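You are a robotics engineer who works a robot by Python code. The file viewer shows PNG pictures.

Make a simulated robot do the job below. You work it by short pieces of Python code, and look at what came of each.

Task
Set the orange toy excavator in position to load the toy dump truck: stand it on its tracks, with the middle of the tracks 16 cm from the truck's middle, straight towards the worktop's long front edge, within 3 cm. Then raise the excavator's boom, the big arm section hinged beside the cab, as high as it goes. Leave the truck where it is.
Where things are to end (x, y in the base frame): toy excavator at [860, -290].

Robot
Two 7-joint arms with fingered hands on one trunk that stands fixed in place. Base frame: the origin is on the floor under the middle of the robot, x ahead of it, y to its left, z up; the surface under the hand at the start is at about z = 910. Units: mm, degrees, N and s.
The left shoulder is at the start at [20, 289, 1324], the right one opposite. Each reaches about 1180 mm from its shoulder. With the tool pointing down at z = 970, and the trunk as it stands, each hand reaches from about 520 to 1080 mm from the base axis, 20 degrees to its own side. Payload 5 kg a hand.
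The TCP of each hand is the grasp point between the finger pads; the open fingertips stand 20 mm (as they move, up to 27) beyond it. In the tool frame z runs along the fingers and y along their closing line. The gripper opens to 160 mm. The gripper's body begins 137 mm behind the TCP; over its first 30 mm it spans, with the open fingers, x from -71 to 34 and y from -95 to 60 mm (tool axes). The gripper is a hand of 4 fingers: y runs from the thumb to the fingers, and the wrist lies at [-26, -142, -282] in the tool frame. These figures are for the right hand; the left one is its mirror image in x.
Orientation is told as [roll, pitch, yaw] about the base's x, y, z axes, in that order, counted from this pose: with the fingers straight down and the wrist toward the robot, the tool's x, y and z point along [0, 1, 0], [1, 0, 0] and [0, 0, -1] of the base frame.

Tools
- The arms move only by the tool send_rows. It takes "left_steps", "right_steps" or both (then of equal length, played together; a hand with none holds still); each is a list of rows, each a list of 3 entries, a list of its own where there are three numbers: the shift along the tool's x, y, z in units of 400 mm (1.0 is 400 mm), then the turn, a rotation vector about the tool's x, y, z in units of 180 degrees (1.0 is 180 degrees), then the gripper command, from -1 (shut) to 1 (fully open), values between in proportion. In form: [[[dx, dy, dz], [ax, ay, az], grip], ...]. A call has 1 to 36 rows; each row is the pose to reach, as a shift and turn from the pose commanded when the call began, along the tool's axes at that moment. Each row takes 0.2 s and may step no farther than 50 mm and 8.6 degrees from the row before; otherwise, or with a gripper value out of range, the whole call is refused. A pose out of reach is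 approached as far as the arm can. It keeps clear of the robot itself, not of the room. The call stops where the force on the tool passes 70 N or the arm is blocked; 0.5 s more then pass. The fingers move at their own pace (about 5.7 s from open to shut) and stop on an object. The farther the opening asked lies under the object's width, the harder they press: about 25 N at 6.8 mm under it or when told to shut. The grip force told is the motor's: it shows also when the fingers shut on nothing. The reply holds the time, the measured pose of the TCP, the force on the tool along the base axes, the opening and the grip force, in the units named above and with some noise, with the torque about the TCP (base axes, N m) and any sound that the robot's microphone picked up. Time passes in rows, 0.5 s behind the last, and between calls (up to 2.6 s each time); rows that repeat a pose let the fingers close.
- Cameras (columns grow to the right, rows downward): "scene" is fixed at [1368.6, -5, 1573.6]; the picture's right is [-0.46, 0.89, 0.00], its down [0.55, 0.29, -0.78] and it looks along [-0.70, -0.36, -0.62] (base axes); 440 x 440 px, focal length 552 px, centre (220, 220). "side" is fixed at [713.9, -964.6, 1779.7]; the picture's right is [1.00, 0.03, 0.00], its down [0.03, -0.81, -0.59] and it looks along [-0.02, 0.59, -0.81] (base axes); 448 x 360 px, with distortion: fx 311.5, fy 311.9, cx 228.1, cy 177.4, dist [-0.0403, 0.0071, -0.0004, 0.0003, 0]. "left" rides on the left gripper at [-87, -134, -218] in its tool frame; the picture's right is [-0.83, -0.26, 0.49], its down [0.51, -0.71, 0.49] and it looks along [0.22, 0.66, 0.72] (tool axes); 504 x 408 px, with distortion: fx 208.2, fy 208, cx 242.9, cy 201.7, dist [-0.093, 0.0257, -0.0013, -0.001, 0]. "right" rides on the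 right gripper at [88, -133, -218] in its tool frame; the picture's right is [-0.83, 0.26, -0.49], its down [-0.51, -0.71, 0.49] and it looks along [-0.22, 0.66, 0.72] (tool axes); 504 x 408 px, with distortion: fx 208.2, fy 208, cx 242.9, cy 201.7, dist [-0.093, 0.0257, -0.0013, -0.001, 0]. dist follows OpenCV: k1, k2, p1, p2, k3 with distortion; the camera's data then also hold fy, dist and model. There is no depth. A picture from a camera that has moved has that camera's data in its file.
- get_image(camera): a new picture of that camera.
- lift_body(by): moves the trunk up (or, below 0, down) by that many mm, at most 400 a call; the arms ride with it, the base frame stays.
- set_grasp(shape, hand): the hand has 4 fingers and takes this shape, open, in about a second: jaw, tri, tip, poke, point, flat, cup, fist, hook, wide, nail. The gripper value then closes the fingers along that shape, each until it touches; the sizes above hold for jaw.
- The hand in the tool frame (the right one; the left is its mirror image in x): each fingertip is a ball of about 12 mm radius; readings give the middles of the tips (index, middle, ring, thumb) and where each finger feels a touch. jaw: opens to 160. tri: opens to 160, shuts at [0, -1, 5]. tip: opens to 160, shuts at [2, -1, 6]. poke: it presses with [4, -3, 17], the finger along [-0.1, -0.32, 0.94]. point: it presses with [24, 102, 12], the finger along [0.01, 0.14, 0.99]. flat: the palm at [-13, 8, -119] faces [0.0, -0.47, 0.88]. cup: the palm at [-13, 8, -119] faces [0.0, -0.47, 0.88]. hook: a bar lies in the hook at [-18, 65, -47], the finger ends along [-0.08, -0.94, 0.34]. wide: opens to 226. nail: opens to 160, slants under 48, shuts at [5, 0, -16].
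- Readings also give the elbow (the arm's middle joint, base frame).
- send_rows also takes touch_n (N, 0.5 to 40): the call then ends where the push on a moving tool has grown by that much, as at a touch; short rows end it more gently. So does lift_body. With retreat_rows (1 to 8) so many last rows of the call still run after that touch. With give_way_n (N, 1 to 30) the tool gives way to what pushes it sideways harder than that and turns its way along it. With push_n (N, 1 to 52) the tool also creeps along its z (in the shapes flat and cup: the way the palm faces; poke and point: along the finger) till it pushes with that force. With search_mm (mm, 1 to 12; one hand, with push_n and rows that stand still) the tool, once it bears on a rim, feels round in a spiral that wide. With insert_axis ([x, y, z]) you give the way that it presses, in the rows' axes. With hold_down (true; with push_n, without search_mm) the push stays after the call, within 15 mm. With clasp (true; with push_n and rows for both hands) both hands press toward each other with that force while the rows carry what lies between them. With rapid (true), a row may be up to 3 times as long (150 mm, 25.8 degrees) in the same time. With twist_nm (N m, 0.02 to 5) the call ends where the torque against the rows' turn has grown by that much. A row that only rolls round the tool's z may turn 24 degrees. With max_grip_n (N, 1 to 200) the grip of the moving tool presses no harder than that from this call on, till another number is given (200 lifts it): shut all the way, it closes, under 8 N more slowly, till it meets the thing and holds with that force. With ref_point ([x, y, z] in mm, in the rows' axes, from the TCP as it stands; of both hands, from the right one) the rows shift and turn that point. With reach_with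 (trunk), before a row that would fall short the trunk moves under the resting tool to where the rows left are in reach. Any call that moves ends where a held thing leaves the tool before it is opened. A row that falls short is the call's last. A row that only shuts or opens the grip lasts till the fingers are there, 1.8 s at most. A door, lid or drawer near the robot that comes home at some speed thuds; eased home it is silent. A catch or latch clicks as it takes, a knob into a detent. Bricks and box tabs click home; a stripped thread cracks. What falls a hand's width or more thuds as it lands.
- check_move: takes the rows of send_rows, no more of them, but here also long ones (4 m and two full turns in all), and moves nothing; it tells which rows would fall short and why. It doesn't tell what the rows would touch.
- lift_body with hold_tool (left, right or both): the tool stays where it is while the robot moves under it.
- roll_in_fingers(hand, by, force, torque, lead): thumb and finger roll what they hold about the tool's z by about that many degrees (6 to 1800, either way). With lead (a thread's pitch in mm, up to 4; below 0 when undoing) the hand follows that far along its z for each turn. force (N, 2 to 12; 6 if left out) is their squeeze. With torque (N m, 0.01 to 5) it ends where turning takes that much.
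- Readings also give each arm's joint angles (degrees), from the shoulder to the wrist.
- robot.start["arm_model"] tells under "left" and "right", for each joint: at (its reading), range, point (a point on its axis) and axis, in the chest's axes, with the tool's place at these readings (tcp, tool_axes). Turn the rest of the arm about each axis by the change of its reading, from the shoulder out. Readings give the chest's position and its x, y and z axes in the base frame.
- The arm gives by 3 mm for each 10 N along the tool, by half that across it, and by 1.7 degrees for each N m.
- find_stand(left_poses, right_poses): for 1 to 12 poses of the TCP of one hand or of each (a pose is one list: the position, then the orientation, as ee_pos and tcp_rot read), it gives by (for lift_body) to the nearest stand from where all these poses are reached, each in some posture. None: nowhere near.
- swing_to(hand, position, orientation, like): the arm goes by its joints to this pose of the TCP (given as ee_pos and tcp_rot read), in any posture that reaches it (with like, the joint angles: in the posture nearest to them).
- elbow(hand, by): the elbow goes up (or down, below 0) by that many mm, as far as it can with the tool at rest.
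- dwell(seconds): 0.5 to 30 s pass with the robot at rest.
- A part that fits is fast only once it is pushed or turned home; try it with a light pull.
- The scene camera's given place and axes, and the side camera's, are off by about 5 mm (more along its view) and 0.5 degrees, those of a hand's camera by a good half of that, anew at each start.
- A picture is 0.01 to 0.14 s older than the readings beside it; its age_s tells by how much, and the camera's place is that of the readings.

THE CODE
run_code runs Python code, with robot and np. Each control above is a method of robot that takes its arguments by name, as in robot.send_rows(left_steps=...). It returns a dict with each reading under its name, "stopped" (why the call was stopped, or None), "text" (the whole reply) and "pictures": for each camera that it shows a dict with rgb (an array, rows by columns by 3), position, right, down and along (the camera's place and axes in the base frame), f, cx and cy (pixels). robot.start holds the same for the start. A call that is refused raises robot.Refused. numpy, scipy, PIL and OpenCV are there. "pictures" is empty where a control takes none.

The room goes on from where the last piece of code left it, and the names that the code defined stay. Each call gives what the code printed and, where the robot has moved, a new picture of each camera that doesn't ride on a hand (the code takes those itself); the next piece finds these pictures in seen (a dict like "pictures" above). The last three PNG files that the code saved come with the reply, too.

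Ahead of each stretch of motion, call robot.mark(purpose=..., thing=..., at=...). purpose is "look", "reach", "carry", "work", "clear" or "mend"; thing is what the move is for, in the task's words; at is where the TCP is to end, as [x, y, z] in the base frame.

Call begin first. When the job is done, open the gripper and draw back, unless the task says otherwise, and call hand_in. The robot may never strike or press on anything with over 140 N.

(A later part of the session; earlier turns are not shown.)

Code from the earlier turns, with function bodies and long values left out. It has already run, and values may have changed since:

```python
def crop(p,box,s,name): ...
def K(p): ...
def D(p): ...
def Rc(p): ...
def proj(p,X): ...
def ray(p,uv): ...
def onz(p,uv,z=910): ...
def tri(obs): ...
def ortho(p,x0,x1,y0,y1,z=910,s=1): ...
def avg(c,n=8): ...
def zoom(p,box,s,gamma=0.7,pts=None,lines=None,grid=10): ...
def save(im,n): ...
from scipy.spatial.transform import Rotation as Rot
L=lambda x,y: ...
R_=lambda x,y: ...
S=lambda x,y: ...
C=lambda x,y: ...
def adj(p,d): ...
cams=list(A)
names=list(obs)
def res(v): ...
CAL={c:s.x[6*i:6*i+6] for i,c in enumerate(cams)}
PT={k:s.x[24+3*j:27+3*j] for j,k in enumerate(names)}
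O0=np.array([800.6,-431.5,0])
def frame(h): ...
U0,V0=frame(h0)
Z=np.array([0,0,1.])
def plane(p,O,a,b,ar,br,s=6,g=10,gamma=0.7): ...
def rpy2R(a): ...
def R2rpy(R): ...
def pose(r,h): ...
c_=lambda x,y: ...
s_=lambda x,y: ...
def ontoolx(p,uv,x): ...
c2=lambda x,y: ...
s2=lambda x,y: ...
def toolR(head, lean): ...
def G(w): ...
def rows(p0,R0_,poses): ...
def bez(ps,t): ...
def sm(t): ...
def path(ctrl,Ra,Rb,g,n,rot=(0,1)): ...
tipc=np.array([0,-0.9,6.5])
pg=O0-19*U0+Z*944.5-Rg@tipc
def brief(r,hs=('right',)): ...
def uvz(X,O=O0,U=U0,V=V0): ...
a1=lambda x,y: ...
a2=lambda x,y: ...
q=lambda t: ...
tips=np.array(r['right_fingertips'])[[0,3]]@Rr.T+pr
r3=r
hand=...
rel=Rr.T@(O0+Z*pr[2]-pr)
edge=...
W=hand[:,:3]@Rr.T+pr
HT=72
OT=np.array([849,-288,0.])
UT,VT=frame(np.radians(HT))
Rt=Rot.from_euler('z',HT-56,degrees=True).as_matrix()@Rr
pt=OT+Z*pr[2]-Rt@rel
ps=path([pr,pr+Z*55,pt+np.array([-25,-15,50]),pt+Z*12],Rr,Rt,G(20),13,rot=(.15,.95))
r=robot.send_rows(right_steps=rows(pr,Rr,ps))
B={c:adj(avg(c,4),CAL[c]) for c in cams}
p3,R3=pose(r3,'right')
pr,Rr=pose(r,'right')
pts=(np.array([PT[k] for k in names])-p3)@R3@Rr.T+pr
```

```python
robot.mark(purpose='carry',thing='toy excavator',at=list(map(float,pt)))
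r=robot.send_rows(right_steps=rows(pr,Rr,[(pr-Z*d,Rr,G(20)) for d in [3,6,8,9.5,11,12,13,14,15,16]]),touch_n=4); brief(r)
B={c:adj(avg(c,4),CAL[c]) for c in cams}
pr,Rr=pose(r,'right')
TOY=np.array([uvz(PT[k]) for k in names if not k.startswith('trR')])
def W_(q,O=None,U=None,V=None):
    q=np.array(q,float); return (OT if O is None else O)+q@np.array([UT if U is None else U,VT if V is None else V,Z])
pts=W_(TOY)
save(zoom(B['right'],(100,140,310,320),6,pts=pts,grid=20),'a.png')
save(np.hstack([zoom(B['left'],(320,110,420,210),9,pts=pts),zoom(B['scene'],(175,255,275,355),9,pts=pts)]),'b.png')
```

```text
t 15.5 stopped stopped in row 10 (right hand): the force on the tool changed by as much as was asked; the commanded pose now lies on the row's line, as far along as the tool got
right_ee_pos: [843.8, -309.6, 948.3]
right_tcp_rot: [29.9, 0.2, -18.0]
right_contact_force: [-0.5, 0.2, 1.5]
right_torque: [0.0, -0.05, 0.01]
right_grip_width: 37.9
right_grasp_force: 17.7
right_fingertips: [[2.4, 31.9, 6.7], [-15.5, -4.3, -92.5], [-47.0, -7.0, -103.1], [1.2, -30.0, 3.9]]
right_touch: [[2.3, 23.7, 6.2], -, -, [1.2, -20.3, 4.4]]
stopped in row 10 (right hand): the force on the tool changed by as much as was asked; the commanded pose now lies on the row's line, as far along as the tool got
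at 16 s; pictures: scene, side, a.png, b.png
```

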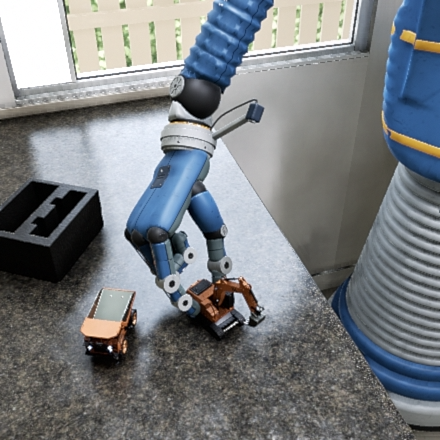

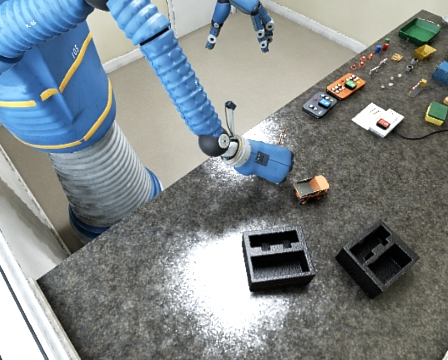

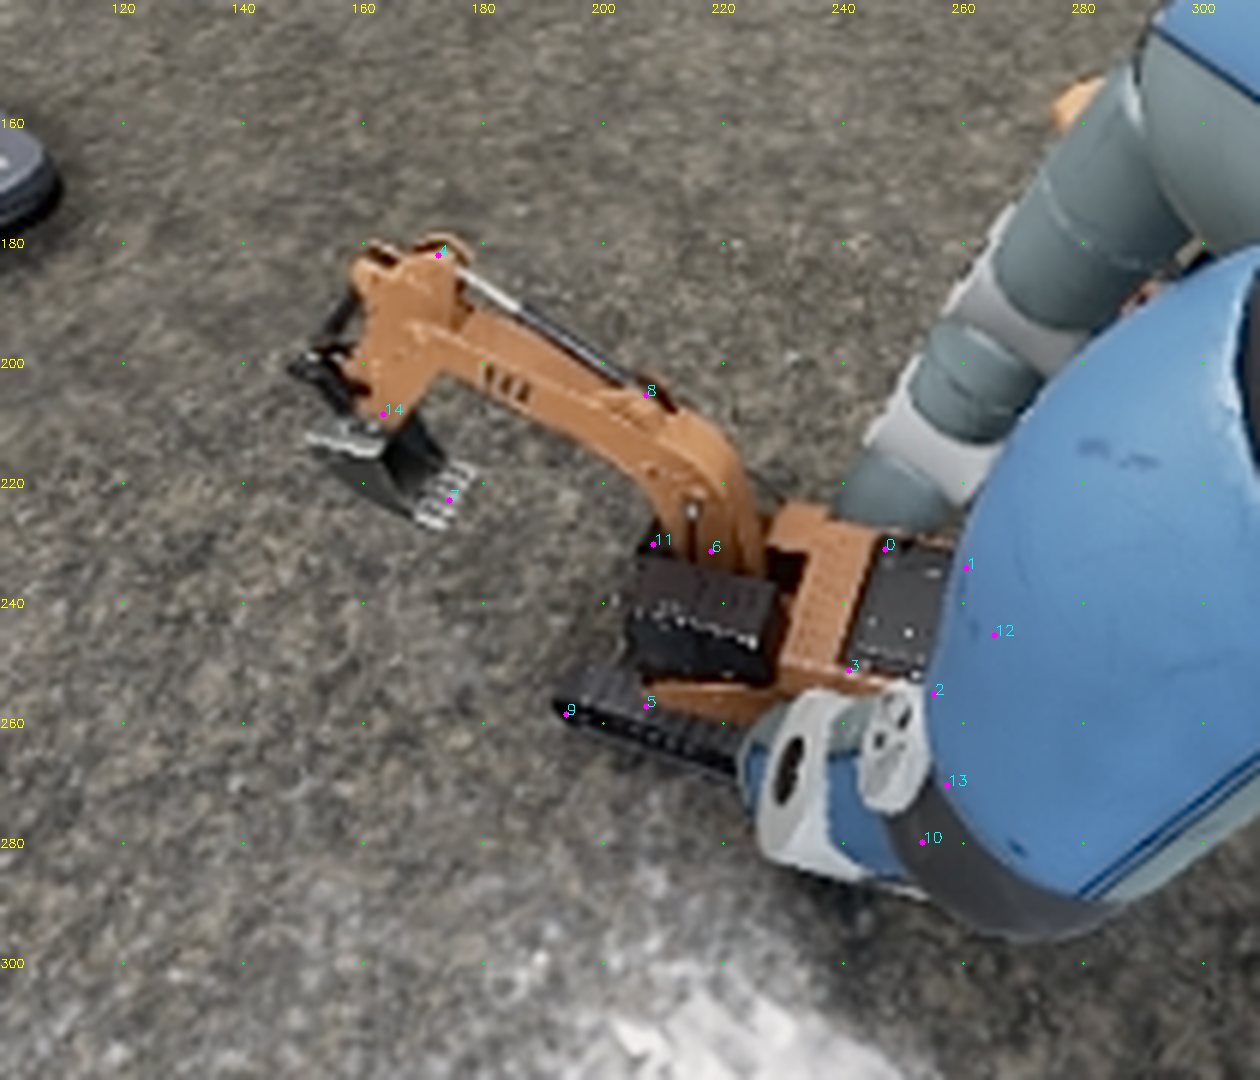

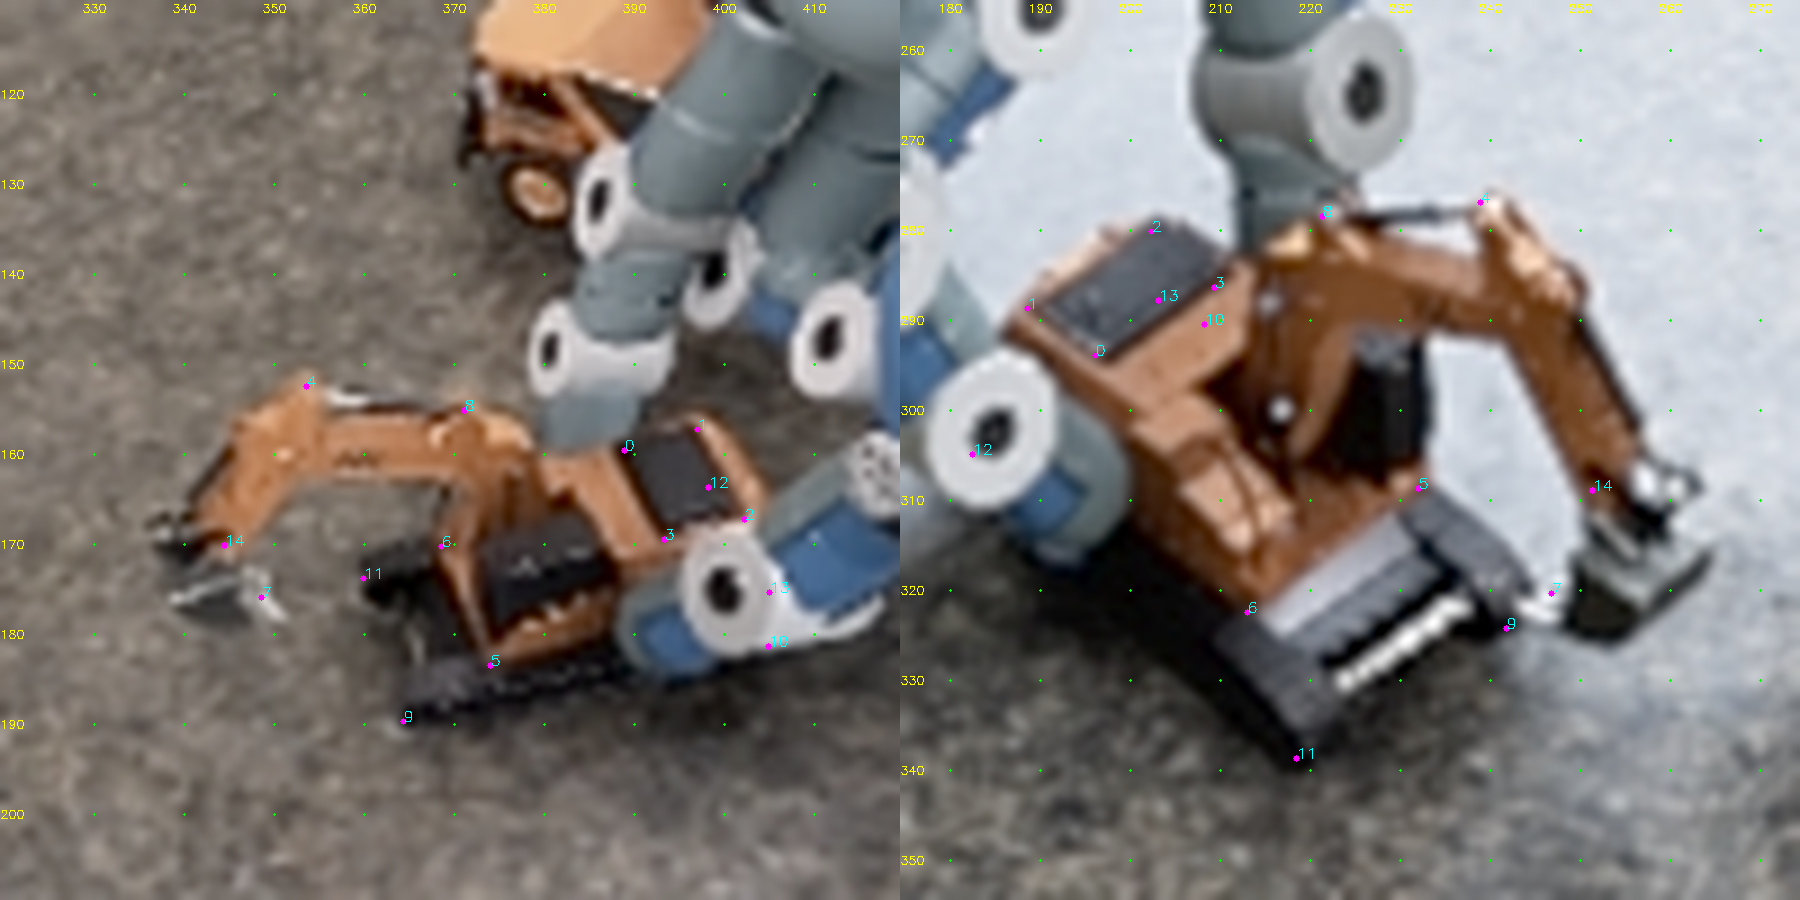

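```python
B4=B
save(plane(B['scene'],OT-5*VT,UT,Z,(-50,110),(900,1060)),'c.png')
Rb=toolR(HT,30); tipL=np.array([-1.5,-0.5,5.5])
pb=W_([48,0,1013.5])-Rb@tipL; preb=pb-Rb[:,2]*65
robot.mark(purpose='reach',thing="excavator's boom",at=list(map(float,preb)))
r=robot.set_grasp(shape='tip',hand='left')
pl,Rl=pose(r,'left')
r=robot.send_rows(left_steps=rows(pl,Rl,path([pl,preb-Rb[:,2]*90,preb],Rl,Rb,G(44),17,rot=(0,.9)))); print(r['text'])
def look(n=4,pts_=None):
    global B,pl,Rl,pr,Rr,tipsL
    B={c:adj(avg(c,n),CAL[c]) for c in cams}
    pl,Rl=pose(r,'left'); pr,Rr=pose(r,'right')
    tipsL=np.array(r['left_fingertips'])[[0,3]]@Rl.T+pl
    print('tipsL',[uvz(t,OT,UT,VT) for t in tipsL])
    pts=tipsL if pts_ is None else np.vstack([tipsL,pts_])
    save(zoom(B['right'],(110,110,300,290),6,pts=pts,grid=20),'a.png')
    save(np.hstack([zoom(B['left'],(190,170,370,350),5,pts=pts,grid=20),zoom(B['scene'],(170,215,298,343),7,pts=pts)[:900].tolist()+[[[0,0,0]]*896]*4]).astype(np.uint8),'b.png')
look(pts_=W_(np.vstack([[48,0,1015.5],TOY])))
```

```text
t: 20.4
left_ee_pos: [876.1, -207.2, 1071.7]
left_tcp_rot: [-30.1, 0.2, -18.0]
left_contact_force: [-0.3, -0.3, 0.0]
left_torque: [-0.03, 0.02, -0.01]
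left_grip_width: 44.8
left_grasp_force: 0.2
left_shape: tip
left_fingertips: [[-1.0, 33.9, 5.9], [15.2, -5.9, -72.4], [45.6, -10.7, -86.5], [0.0, -35.2, 5.0]]
left_joint angles: [95.9, 0.7, 73.4, 47.8, 113.5, 35.8, -147.2]
left_elbow: [466.5, 261.1, 1358.5]
right_ee_pos: [843.8, -309.6, 948.4]
right_tcp_rot: [29.9, 0.2, -18.0]
right_contact_force: [0.3, 0.2, 0.5]
right_torque: [-0.01, -0.04, 0.01]
right_grip_width: 38.4
right_grasp_force: 18.3
right_shape: tip
right_fingertips: [[1.8, 32.6, 6.0], [-15.5, -4.3, -92.5], [-47.0, -7.0, -103.1], [-0.4, -31.9, 5.3]]
right_touch: [[1.0, 22.8, 5.8], -, -, [0.0, -20.2, 3.9]]
right_joint angles: [119.3, -1.3, -18.3, 90.7, -58.5, 33.6, 93.6]
right_elbow: [424.8, -290.2, 1512.8]
left joints allow a turn about the tool's z of: [10.0, -40.0]
trunk travel left (down, up): [-326.0, 364.0]
chest position: [14.4, -2.6, 1323.2]
chest axes: [[1.0, 0.0, -0.0099], [0.0, 1.0, 0.002], [0.0099, -0.002, 0.9999]]
tipsL [array([  81.4,  -34.7, 1067. ]), array([  82.7,   34.4, 1067.5])]
at 20 s; pictures: scene, side, c.png, a.png, b.png
```

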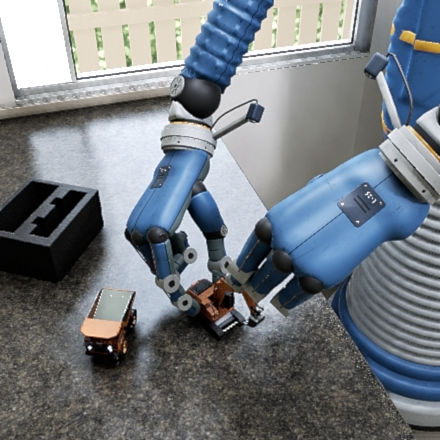

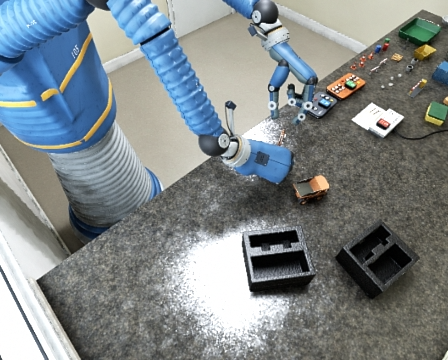

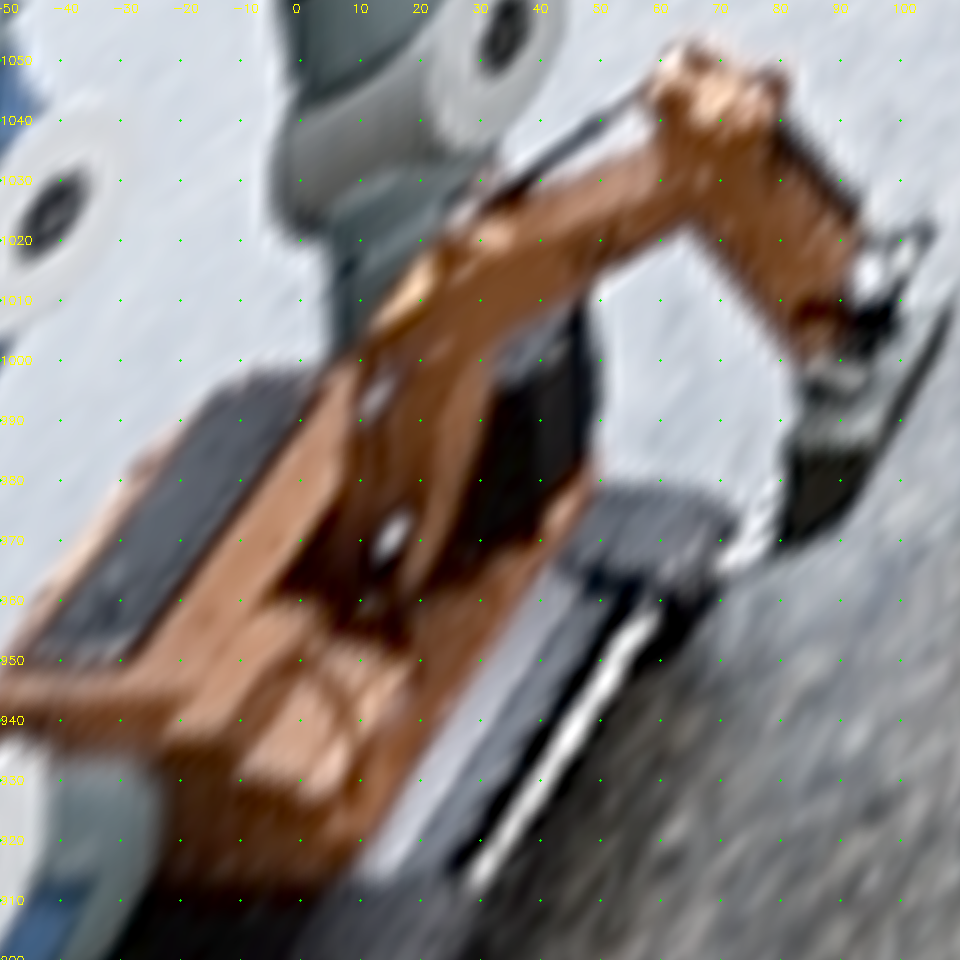

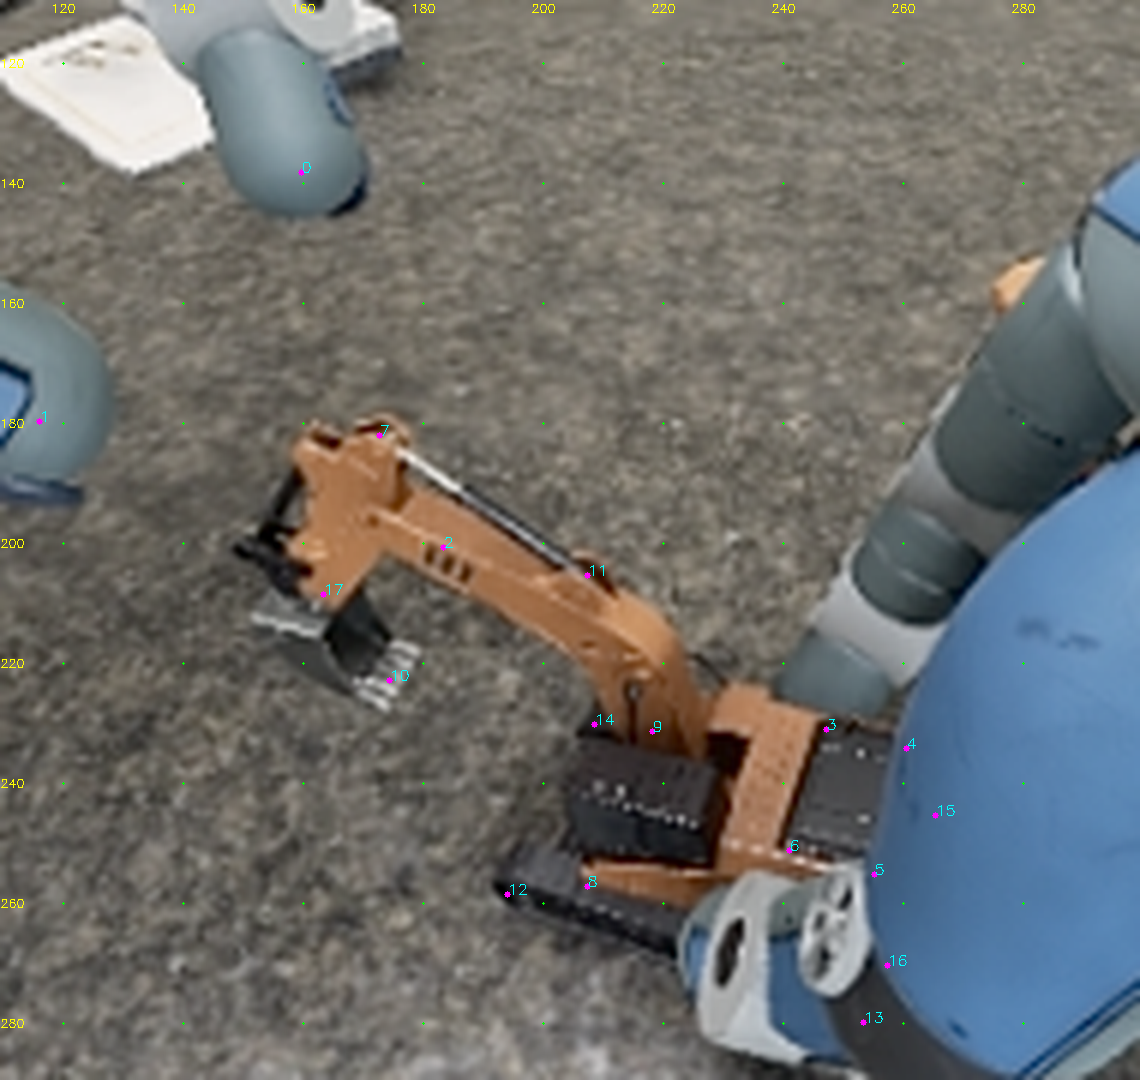

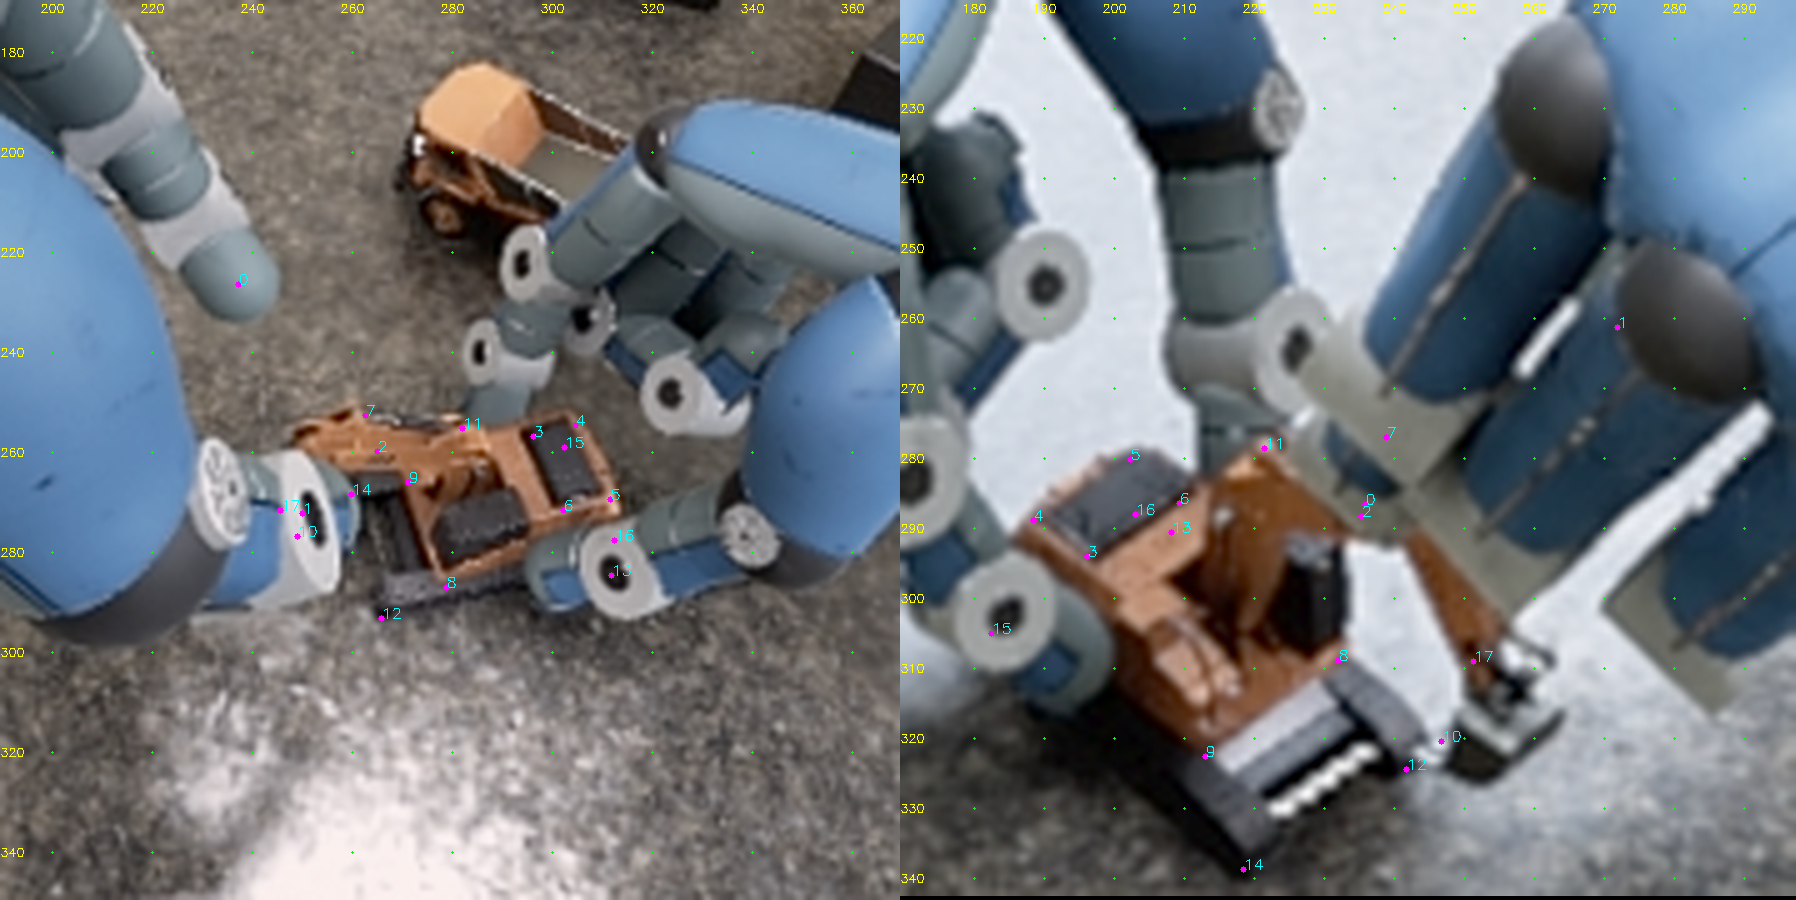

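```python
pb=W_([47,-0.5,1013.5])-Rb@tipL
robot.mark(purpose='reach',thing="excavator's boom",at=list(map(float,pb)))
r=robot.send_rows(left_steps=rows(pl,Rl,path([pl,pb],Rl,Rb,G(30),8)),touch_n=3); brief(r,('left','right'))
look(pts_=W_(np.vstack([[48,0,1015.5]])))
mid=tipsL.mean(0)
save(np.hstack([zoom(B['right'],(130,150,230,250),9,pts=[mid,mid+4*VT],lines=[tipsL]),zoom(B['left'],(210,200,310,300),9,pts=[mid,mid+4*VT],lines=[tipsL])]),'c.png')
```

```text
t 24.4 stopped None
left_ee_pos: [864.2, -238.5, 1018.9]
left_tcp_rot: [-29.8, 0.0, -18.1]
left_contact_force: [-1.0, 0.1, -0.3]
left_torque: [0.0, -0.05, 0.02]
left_grip_width: 29.9
left_grasp_force: 0.0
left_fingertips: [[-6.2, 28.0, 7.5], [17.3, -6.0, -73.7], [45.6, -10.7, -86.5], [0.4, -29.0, 3.9]]
right_ee_pos: [843.8, -309.6, 948.4]
right_tcp_rot: [29.9, 0.2, -18.0]
right_contact_force: [0.3, 0.1, 0.5]
right_torque: [-0.01, -0.03, 0.0]
right_grip_width: 38.4
right_grasp_force: 17.7
right_fingertips: [[1.8, 32.6, 6.0], [-15.5, -4.3, -92.5], [-47.0, -7.0, -103.1], [-0.4, -31.9, 5.3]]
right_touch: [[1.2, 23.3, 6.0], -, -, [0.1, -20.7, 4.5]]
tipsL [array([  42.6,  -27.1, 1015.5]), array([  50.2,   29.8, 1015.3])]
at 24 s; pictures: scene, side, a.png, b.png, c.png
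```

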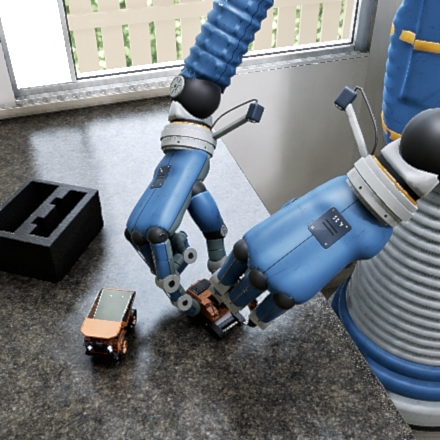

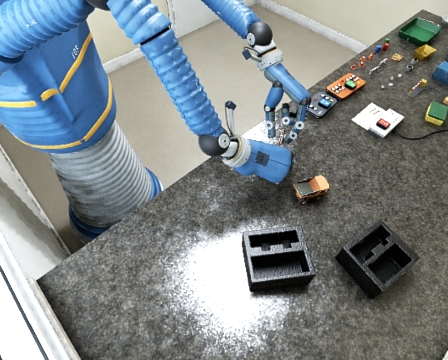

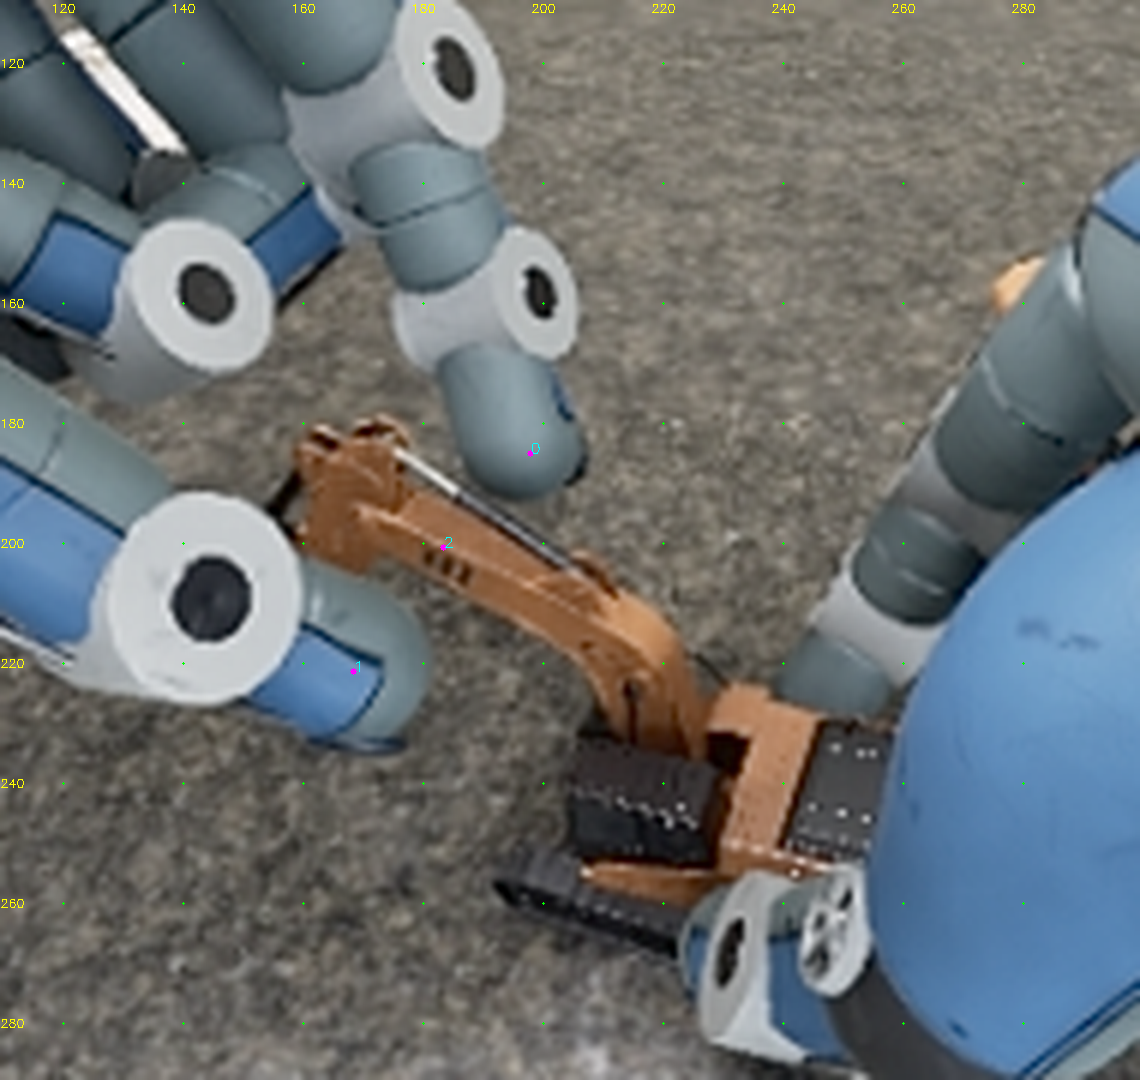

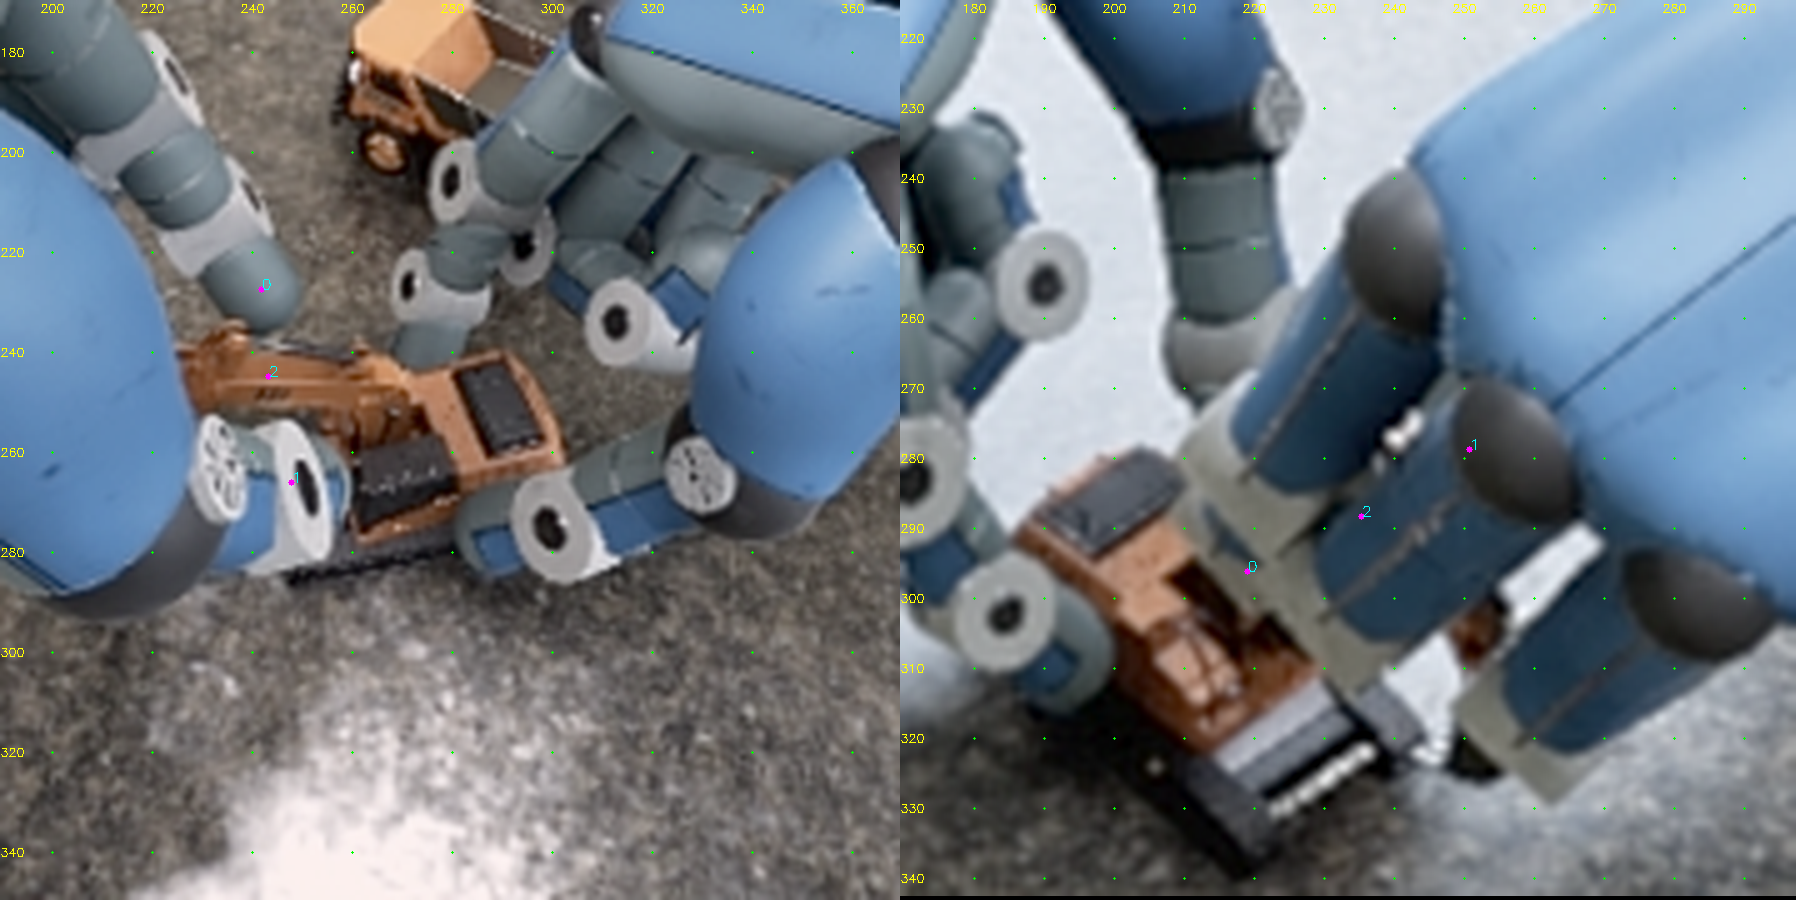

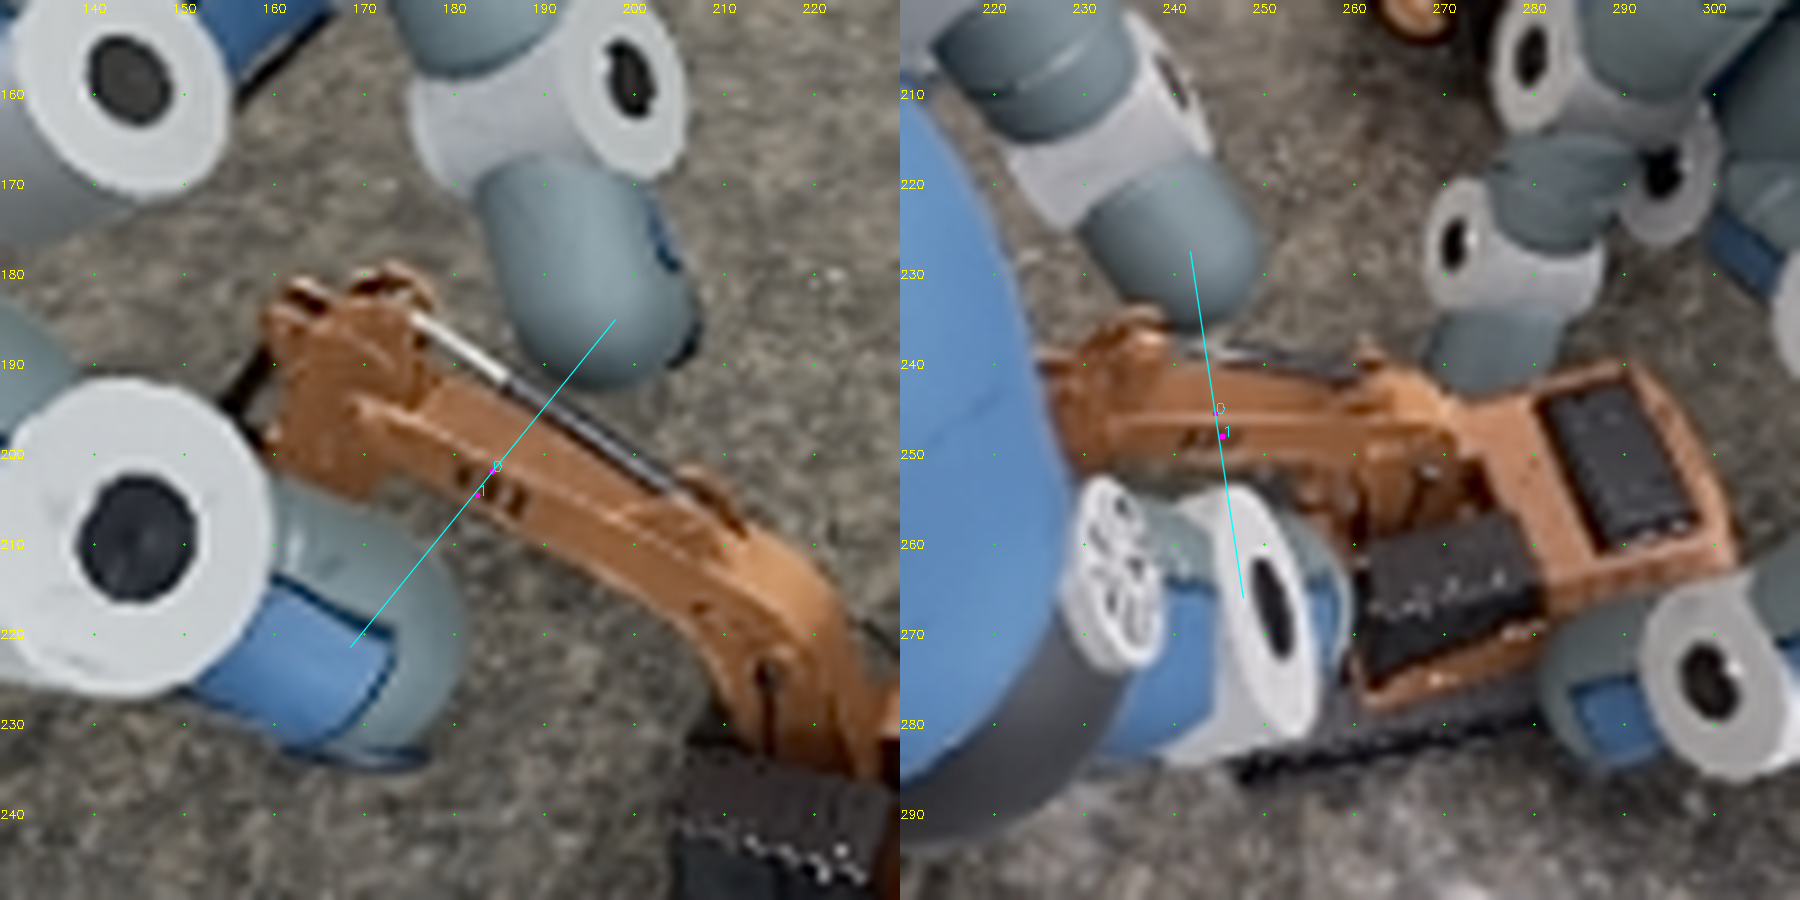

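```python
robot.mark(purpose='reach',thing="excavator's boom",at=list(map(float,pb)))
r=robot.send_rows(left_steps=rows(pl,Rl,[(pl,Rl,-1),(pl,Rl,-1)]),max_grip_n=6); brief(r,('left','right'))
look(pts_=W_(np.vstack([[48,0,1015.5]])))
```

```text
t 26.7 stopped None
left_ee_pos: [864.6, -238.6, 1018.9]
left_tcp_rot: [-29.8, 0.0, -18.1]
left_contact_force: [1.7, -1.6, 0.4]
left_mean force: [0.65, -0.49, 0.1]
left_torque: [-0.03, -0.03, 0.01]
left_grip_width: 6.8
left_grasp_force: 5.9
left_fingertips: [[-3.2, 16.8, 7.5], [15.3, -5.4, -87.8], [44.5, -10.1, -99.6], [-0.2, -14.5, 3.6]]
left_touch: [[-3.2, 7.3, 7.0], -, -, [-0.6, -1.9, 3.7]]
right_ee_pos: [843.8, -309.4, 948.5]
right_tcp_rot: [29.9, 0.1, -17.8]
right_contact_force: [-0.8, 1.1, 1.7]
right_mean force: [-0.42, 0.63, 0.74]
right_torque: [0.02, -0.02, 0.06]
right_grip_width: 38.2
right_grasp_force: 17.8
right_fingertips: [[1.8, 32.6, 6.0], [-15.5, -4.3, -92.5], [-47.0, -7.0, -103.1], [-0.4, -31.9, 5.3]]
right_touch: [[1.3, 23.5, 6.1], -, -, [0.6, -20.2, 4.2]]
tipsL [array([  45.3,  -16.4, 1014. ]), array([  49.9,   14.9, 1015.9])]
at 27 s; pictures: scene, side, a.png, b.png
```

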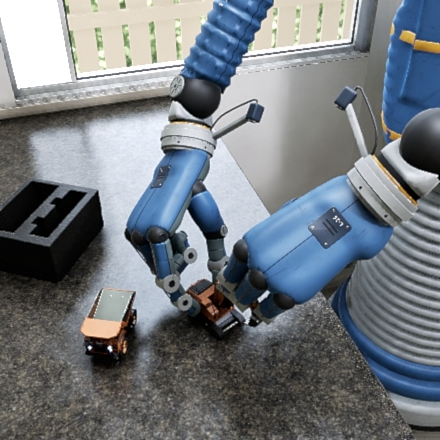

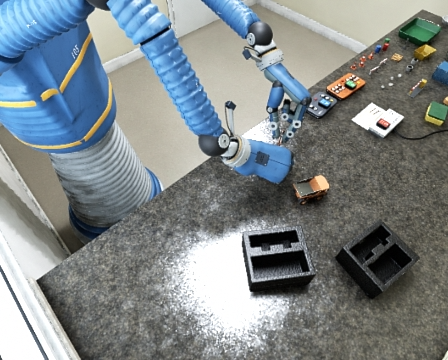

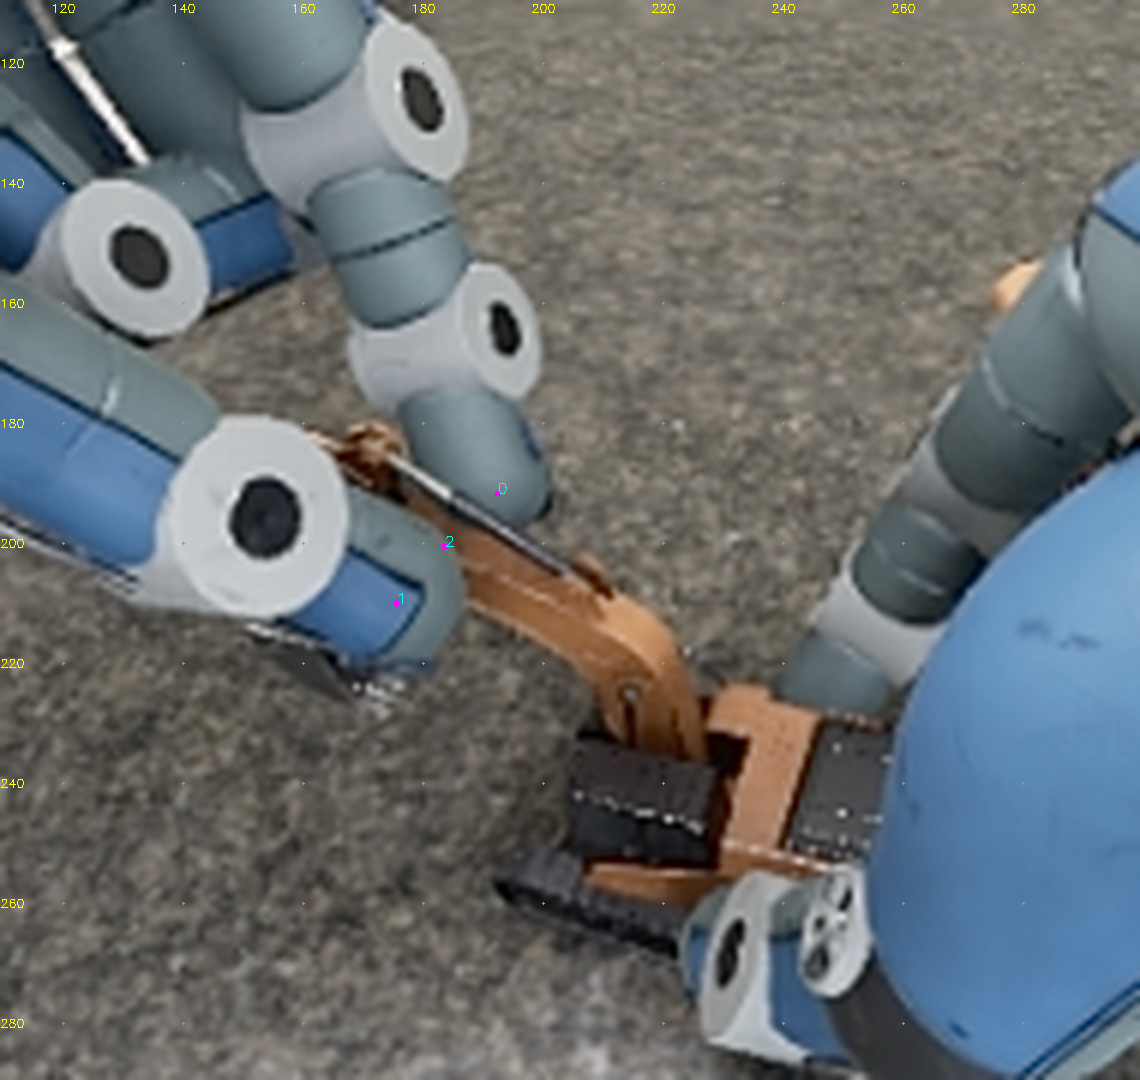

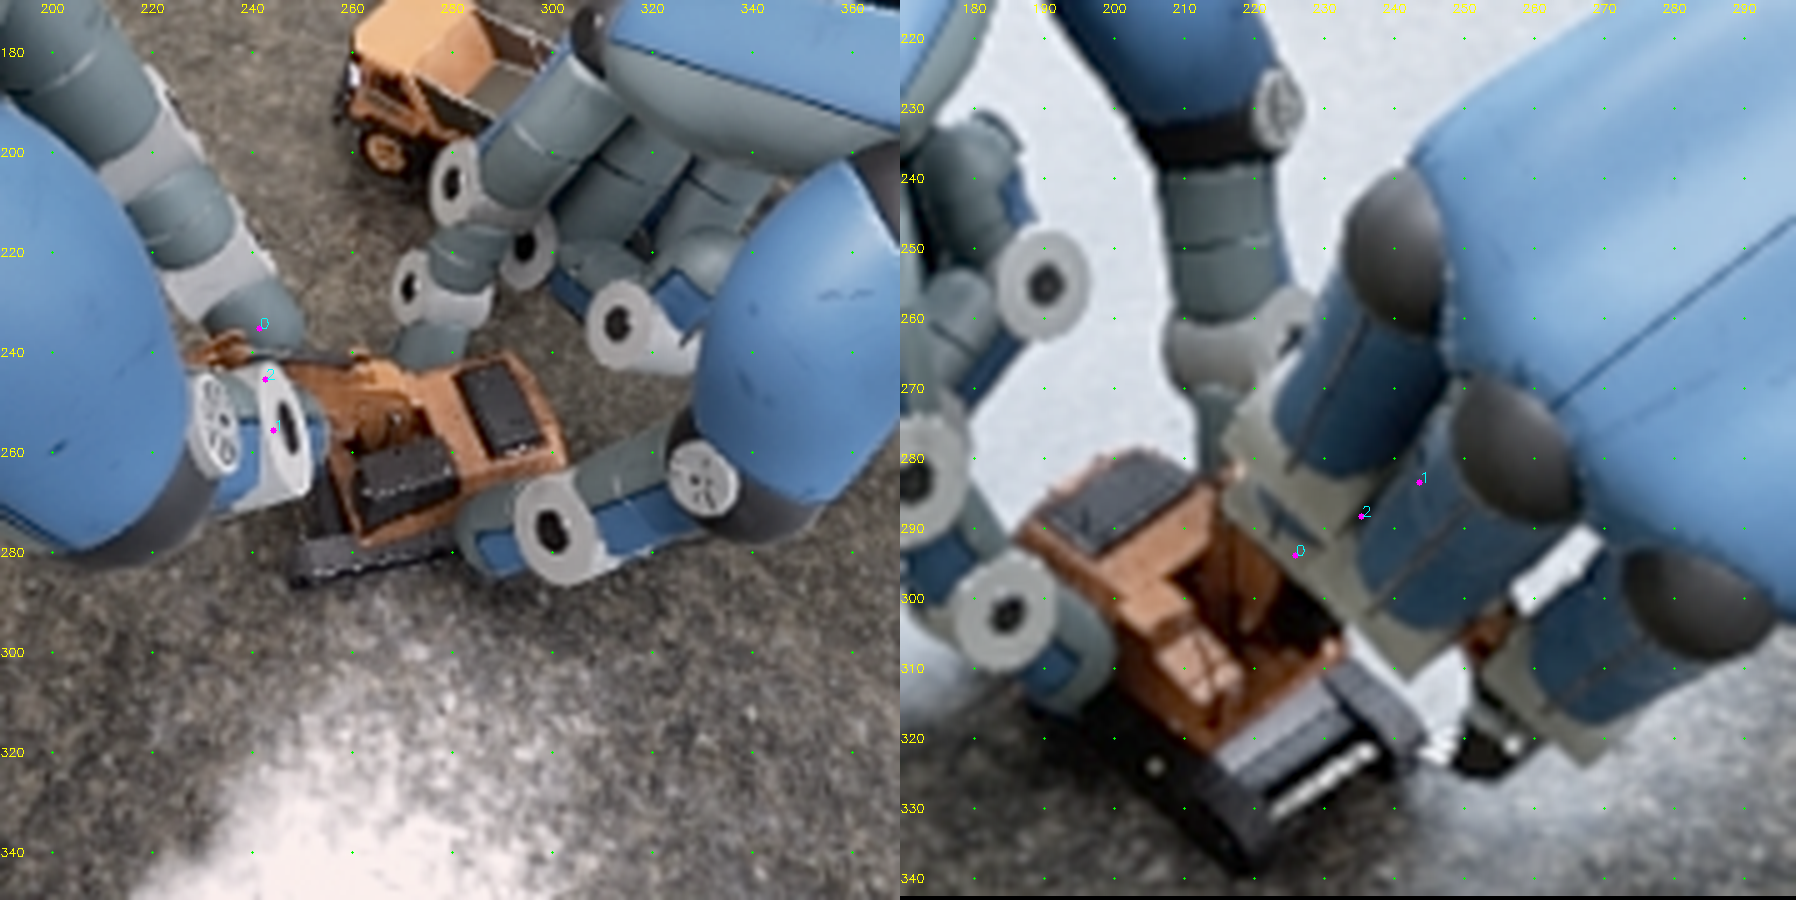

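```python
B5=B; r5=r
def arc(p_tcp,pin,H,degs):
    out=[]
    for a in degs:
        Ra=Rot.from_rotvec(-VT*np.radians(a)).as_matrix()
        out.append(p_tcp+(H+Ra@(pin-H))-pin)
    return out
H=W_([7,0,945]); pin0=tipsL.mean(0)
ps=arc(pl,pin0,H,np.arange(2,19,2)); print(uvz(ps[-1]-pl+pin0,OT,UT,VT))
robot.mark(purpose='work',thing="excavator's boom",at=list(map(float,ps[-1])))
r=robot.send_rows(left_steps=rows(pl,Rl,[(p,Rl,-1) for p in ps]),touch_n=3.5); brief(r,('left','right'))
look(pts_=W_(TOY))
```

```text
[ 2.400e+01 -7.000e-01  1.024e+03]
t 29.1 stopped None
left_ee_pos: [854.9, -260.6, 1029.4]
left_tcp_rot: [-29.8, 0.0, -18.1]
left_contact_force: [1.8, 0.3, 0.3]
left_torque: [0.0, -0.02, 0.0]
left_grip_width: 8.1
left_grasp_force: 2.9
left_fingertips: [[-4.0, 17.6, 7.1], [15.3, -4.8, -85.1], [44.8, -8.9, -97.2], [1.2, -14.2, 4.9]]
left_touch: [[-1.3, 6.8, 8.4], -, -, [0.5, -1.7, 3.7]]
right_ee_pos: [843.7, -309.7, 948.5]
right_tcp_rot: [29.9, 0.1, -17.8]
right_contact_force: [-1.5, -0.6, 1.1]
right_torque: [0.0, -0.08, 0.02]
right_grip_width: 38.2
right_grasp_force: 18.4
right_fingertips: [[1.8, 32.6, 6.0], [-15.5, -4.3, -92.5], [-47.0, -7.0, -103.1], [-0.4, -31.9, 5.3]]
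right_touch: [[0.5, 23.1, 5.5], -, -, [-0.2, -19.6, 4.0]]
tipsL [array([  20.9,  -14.7, 1025.2]), array([  26.5,   17.1, 1024.6])]
at 29 s; pictures: scene, side, a.png, b.png
```

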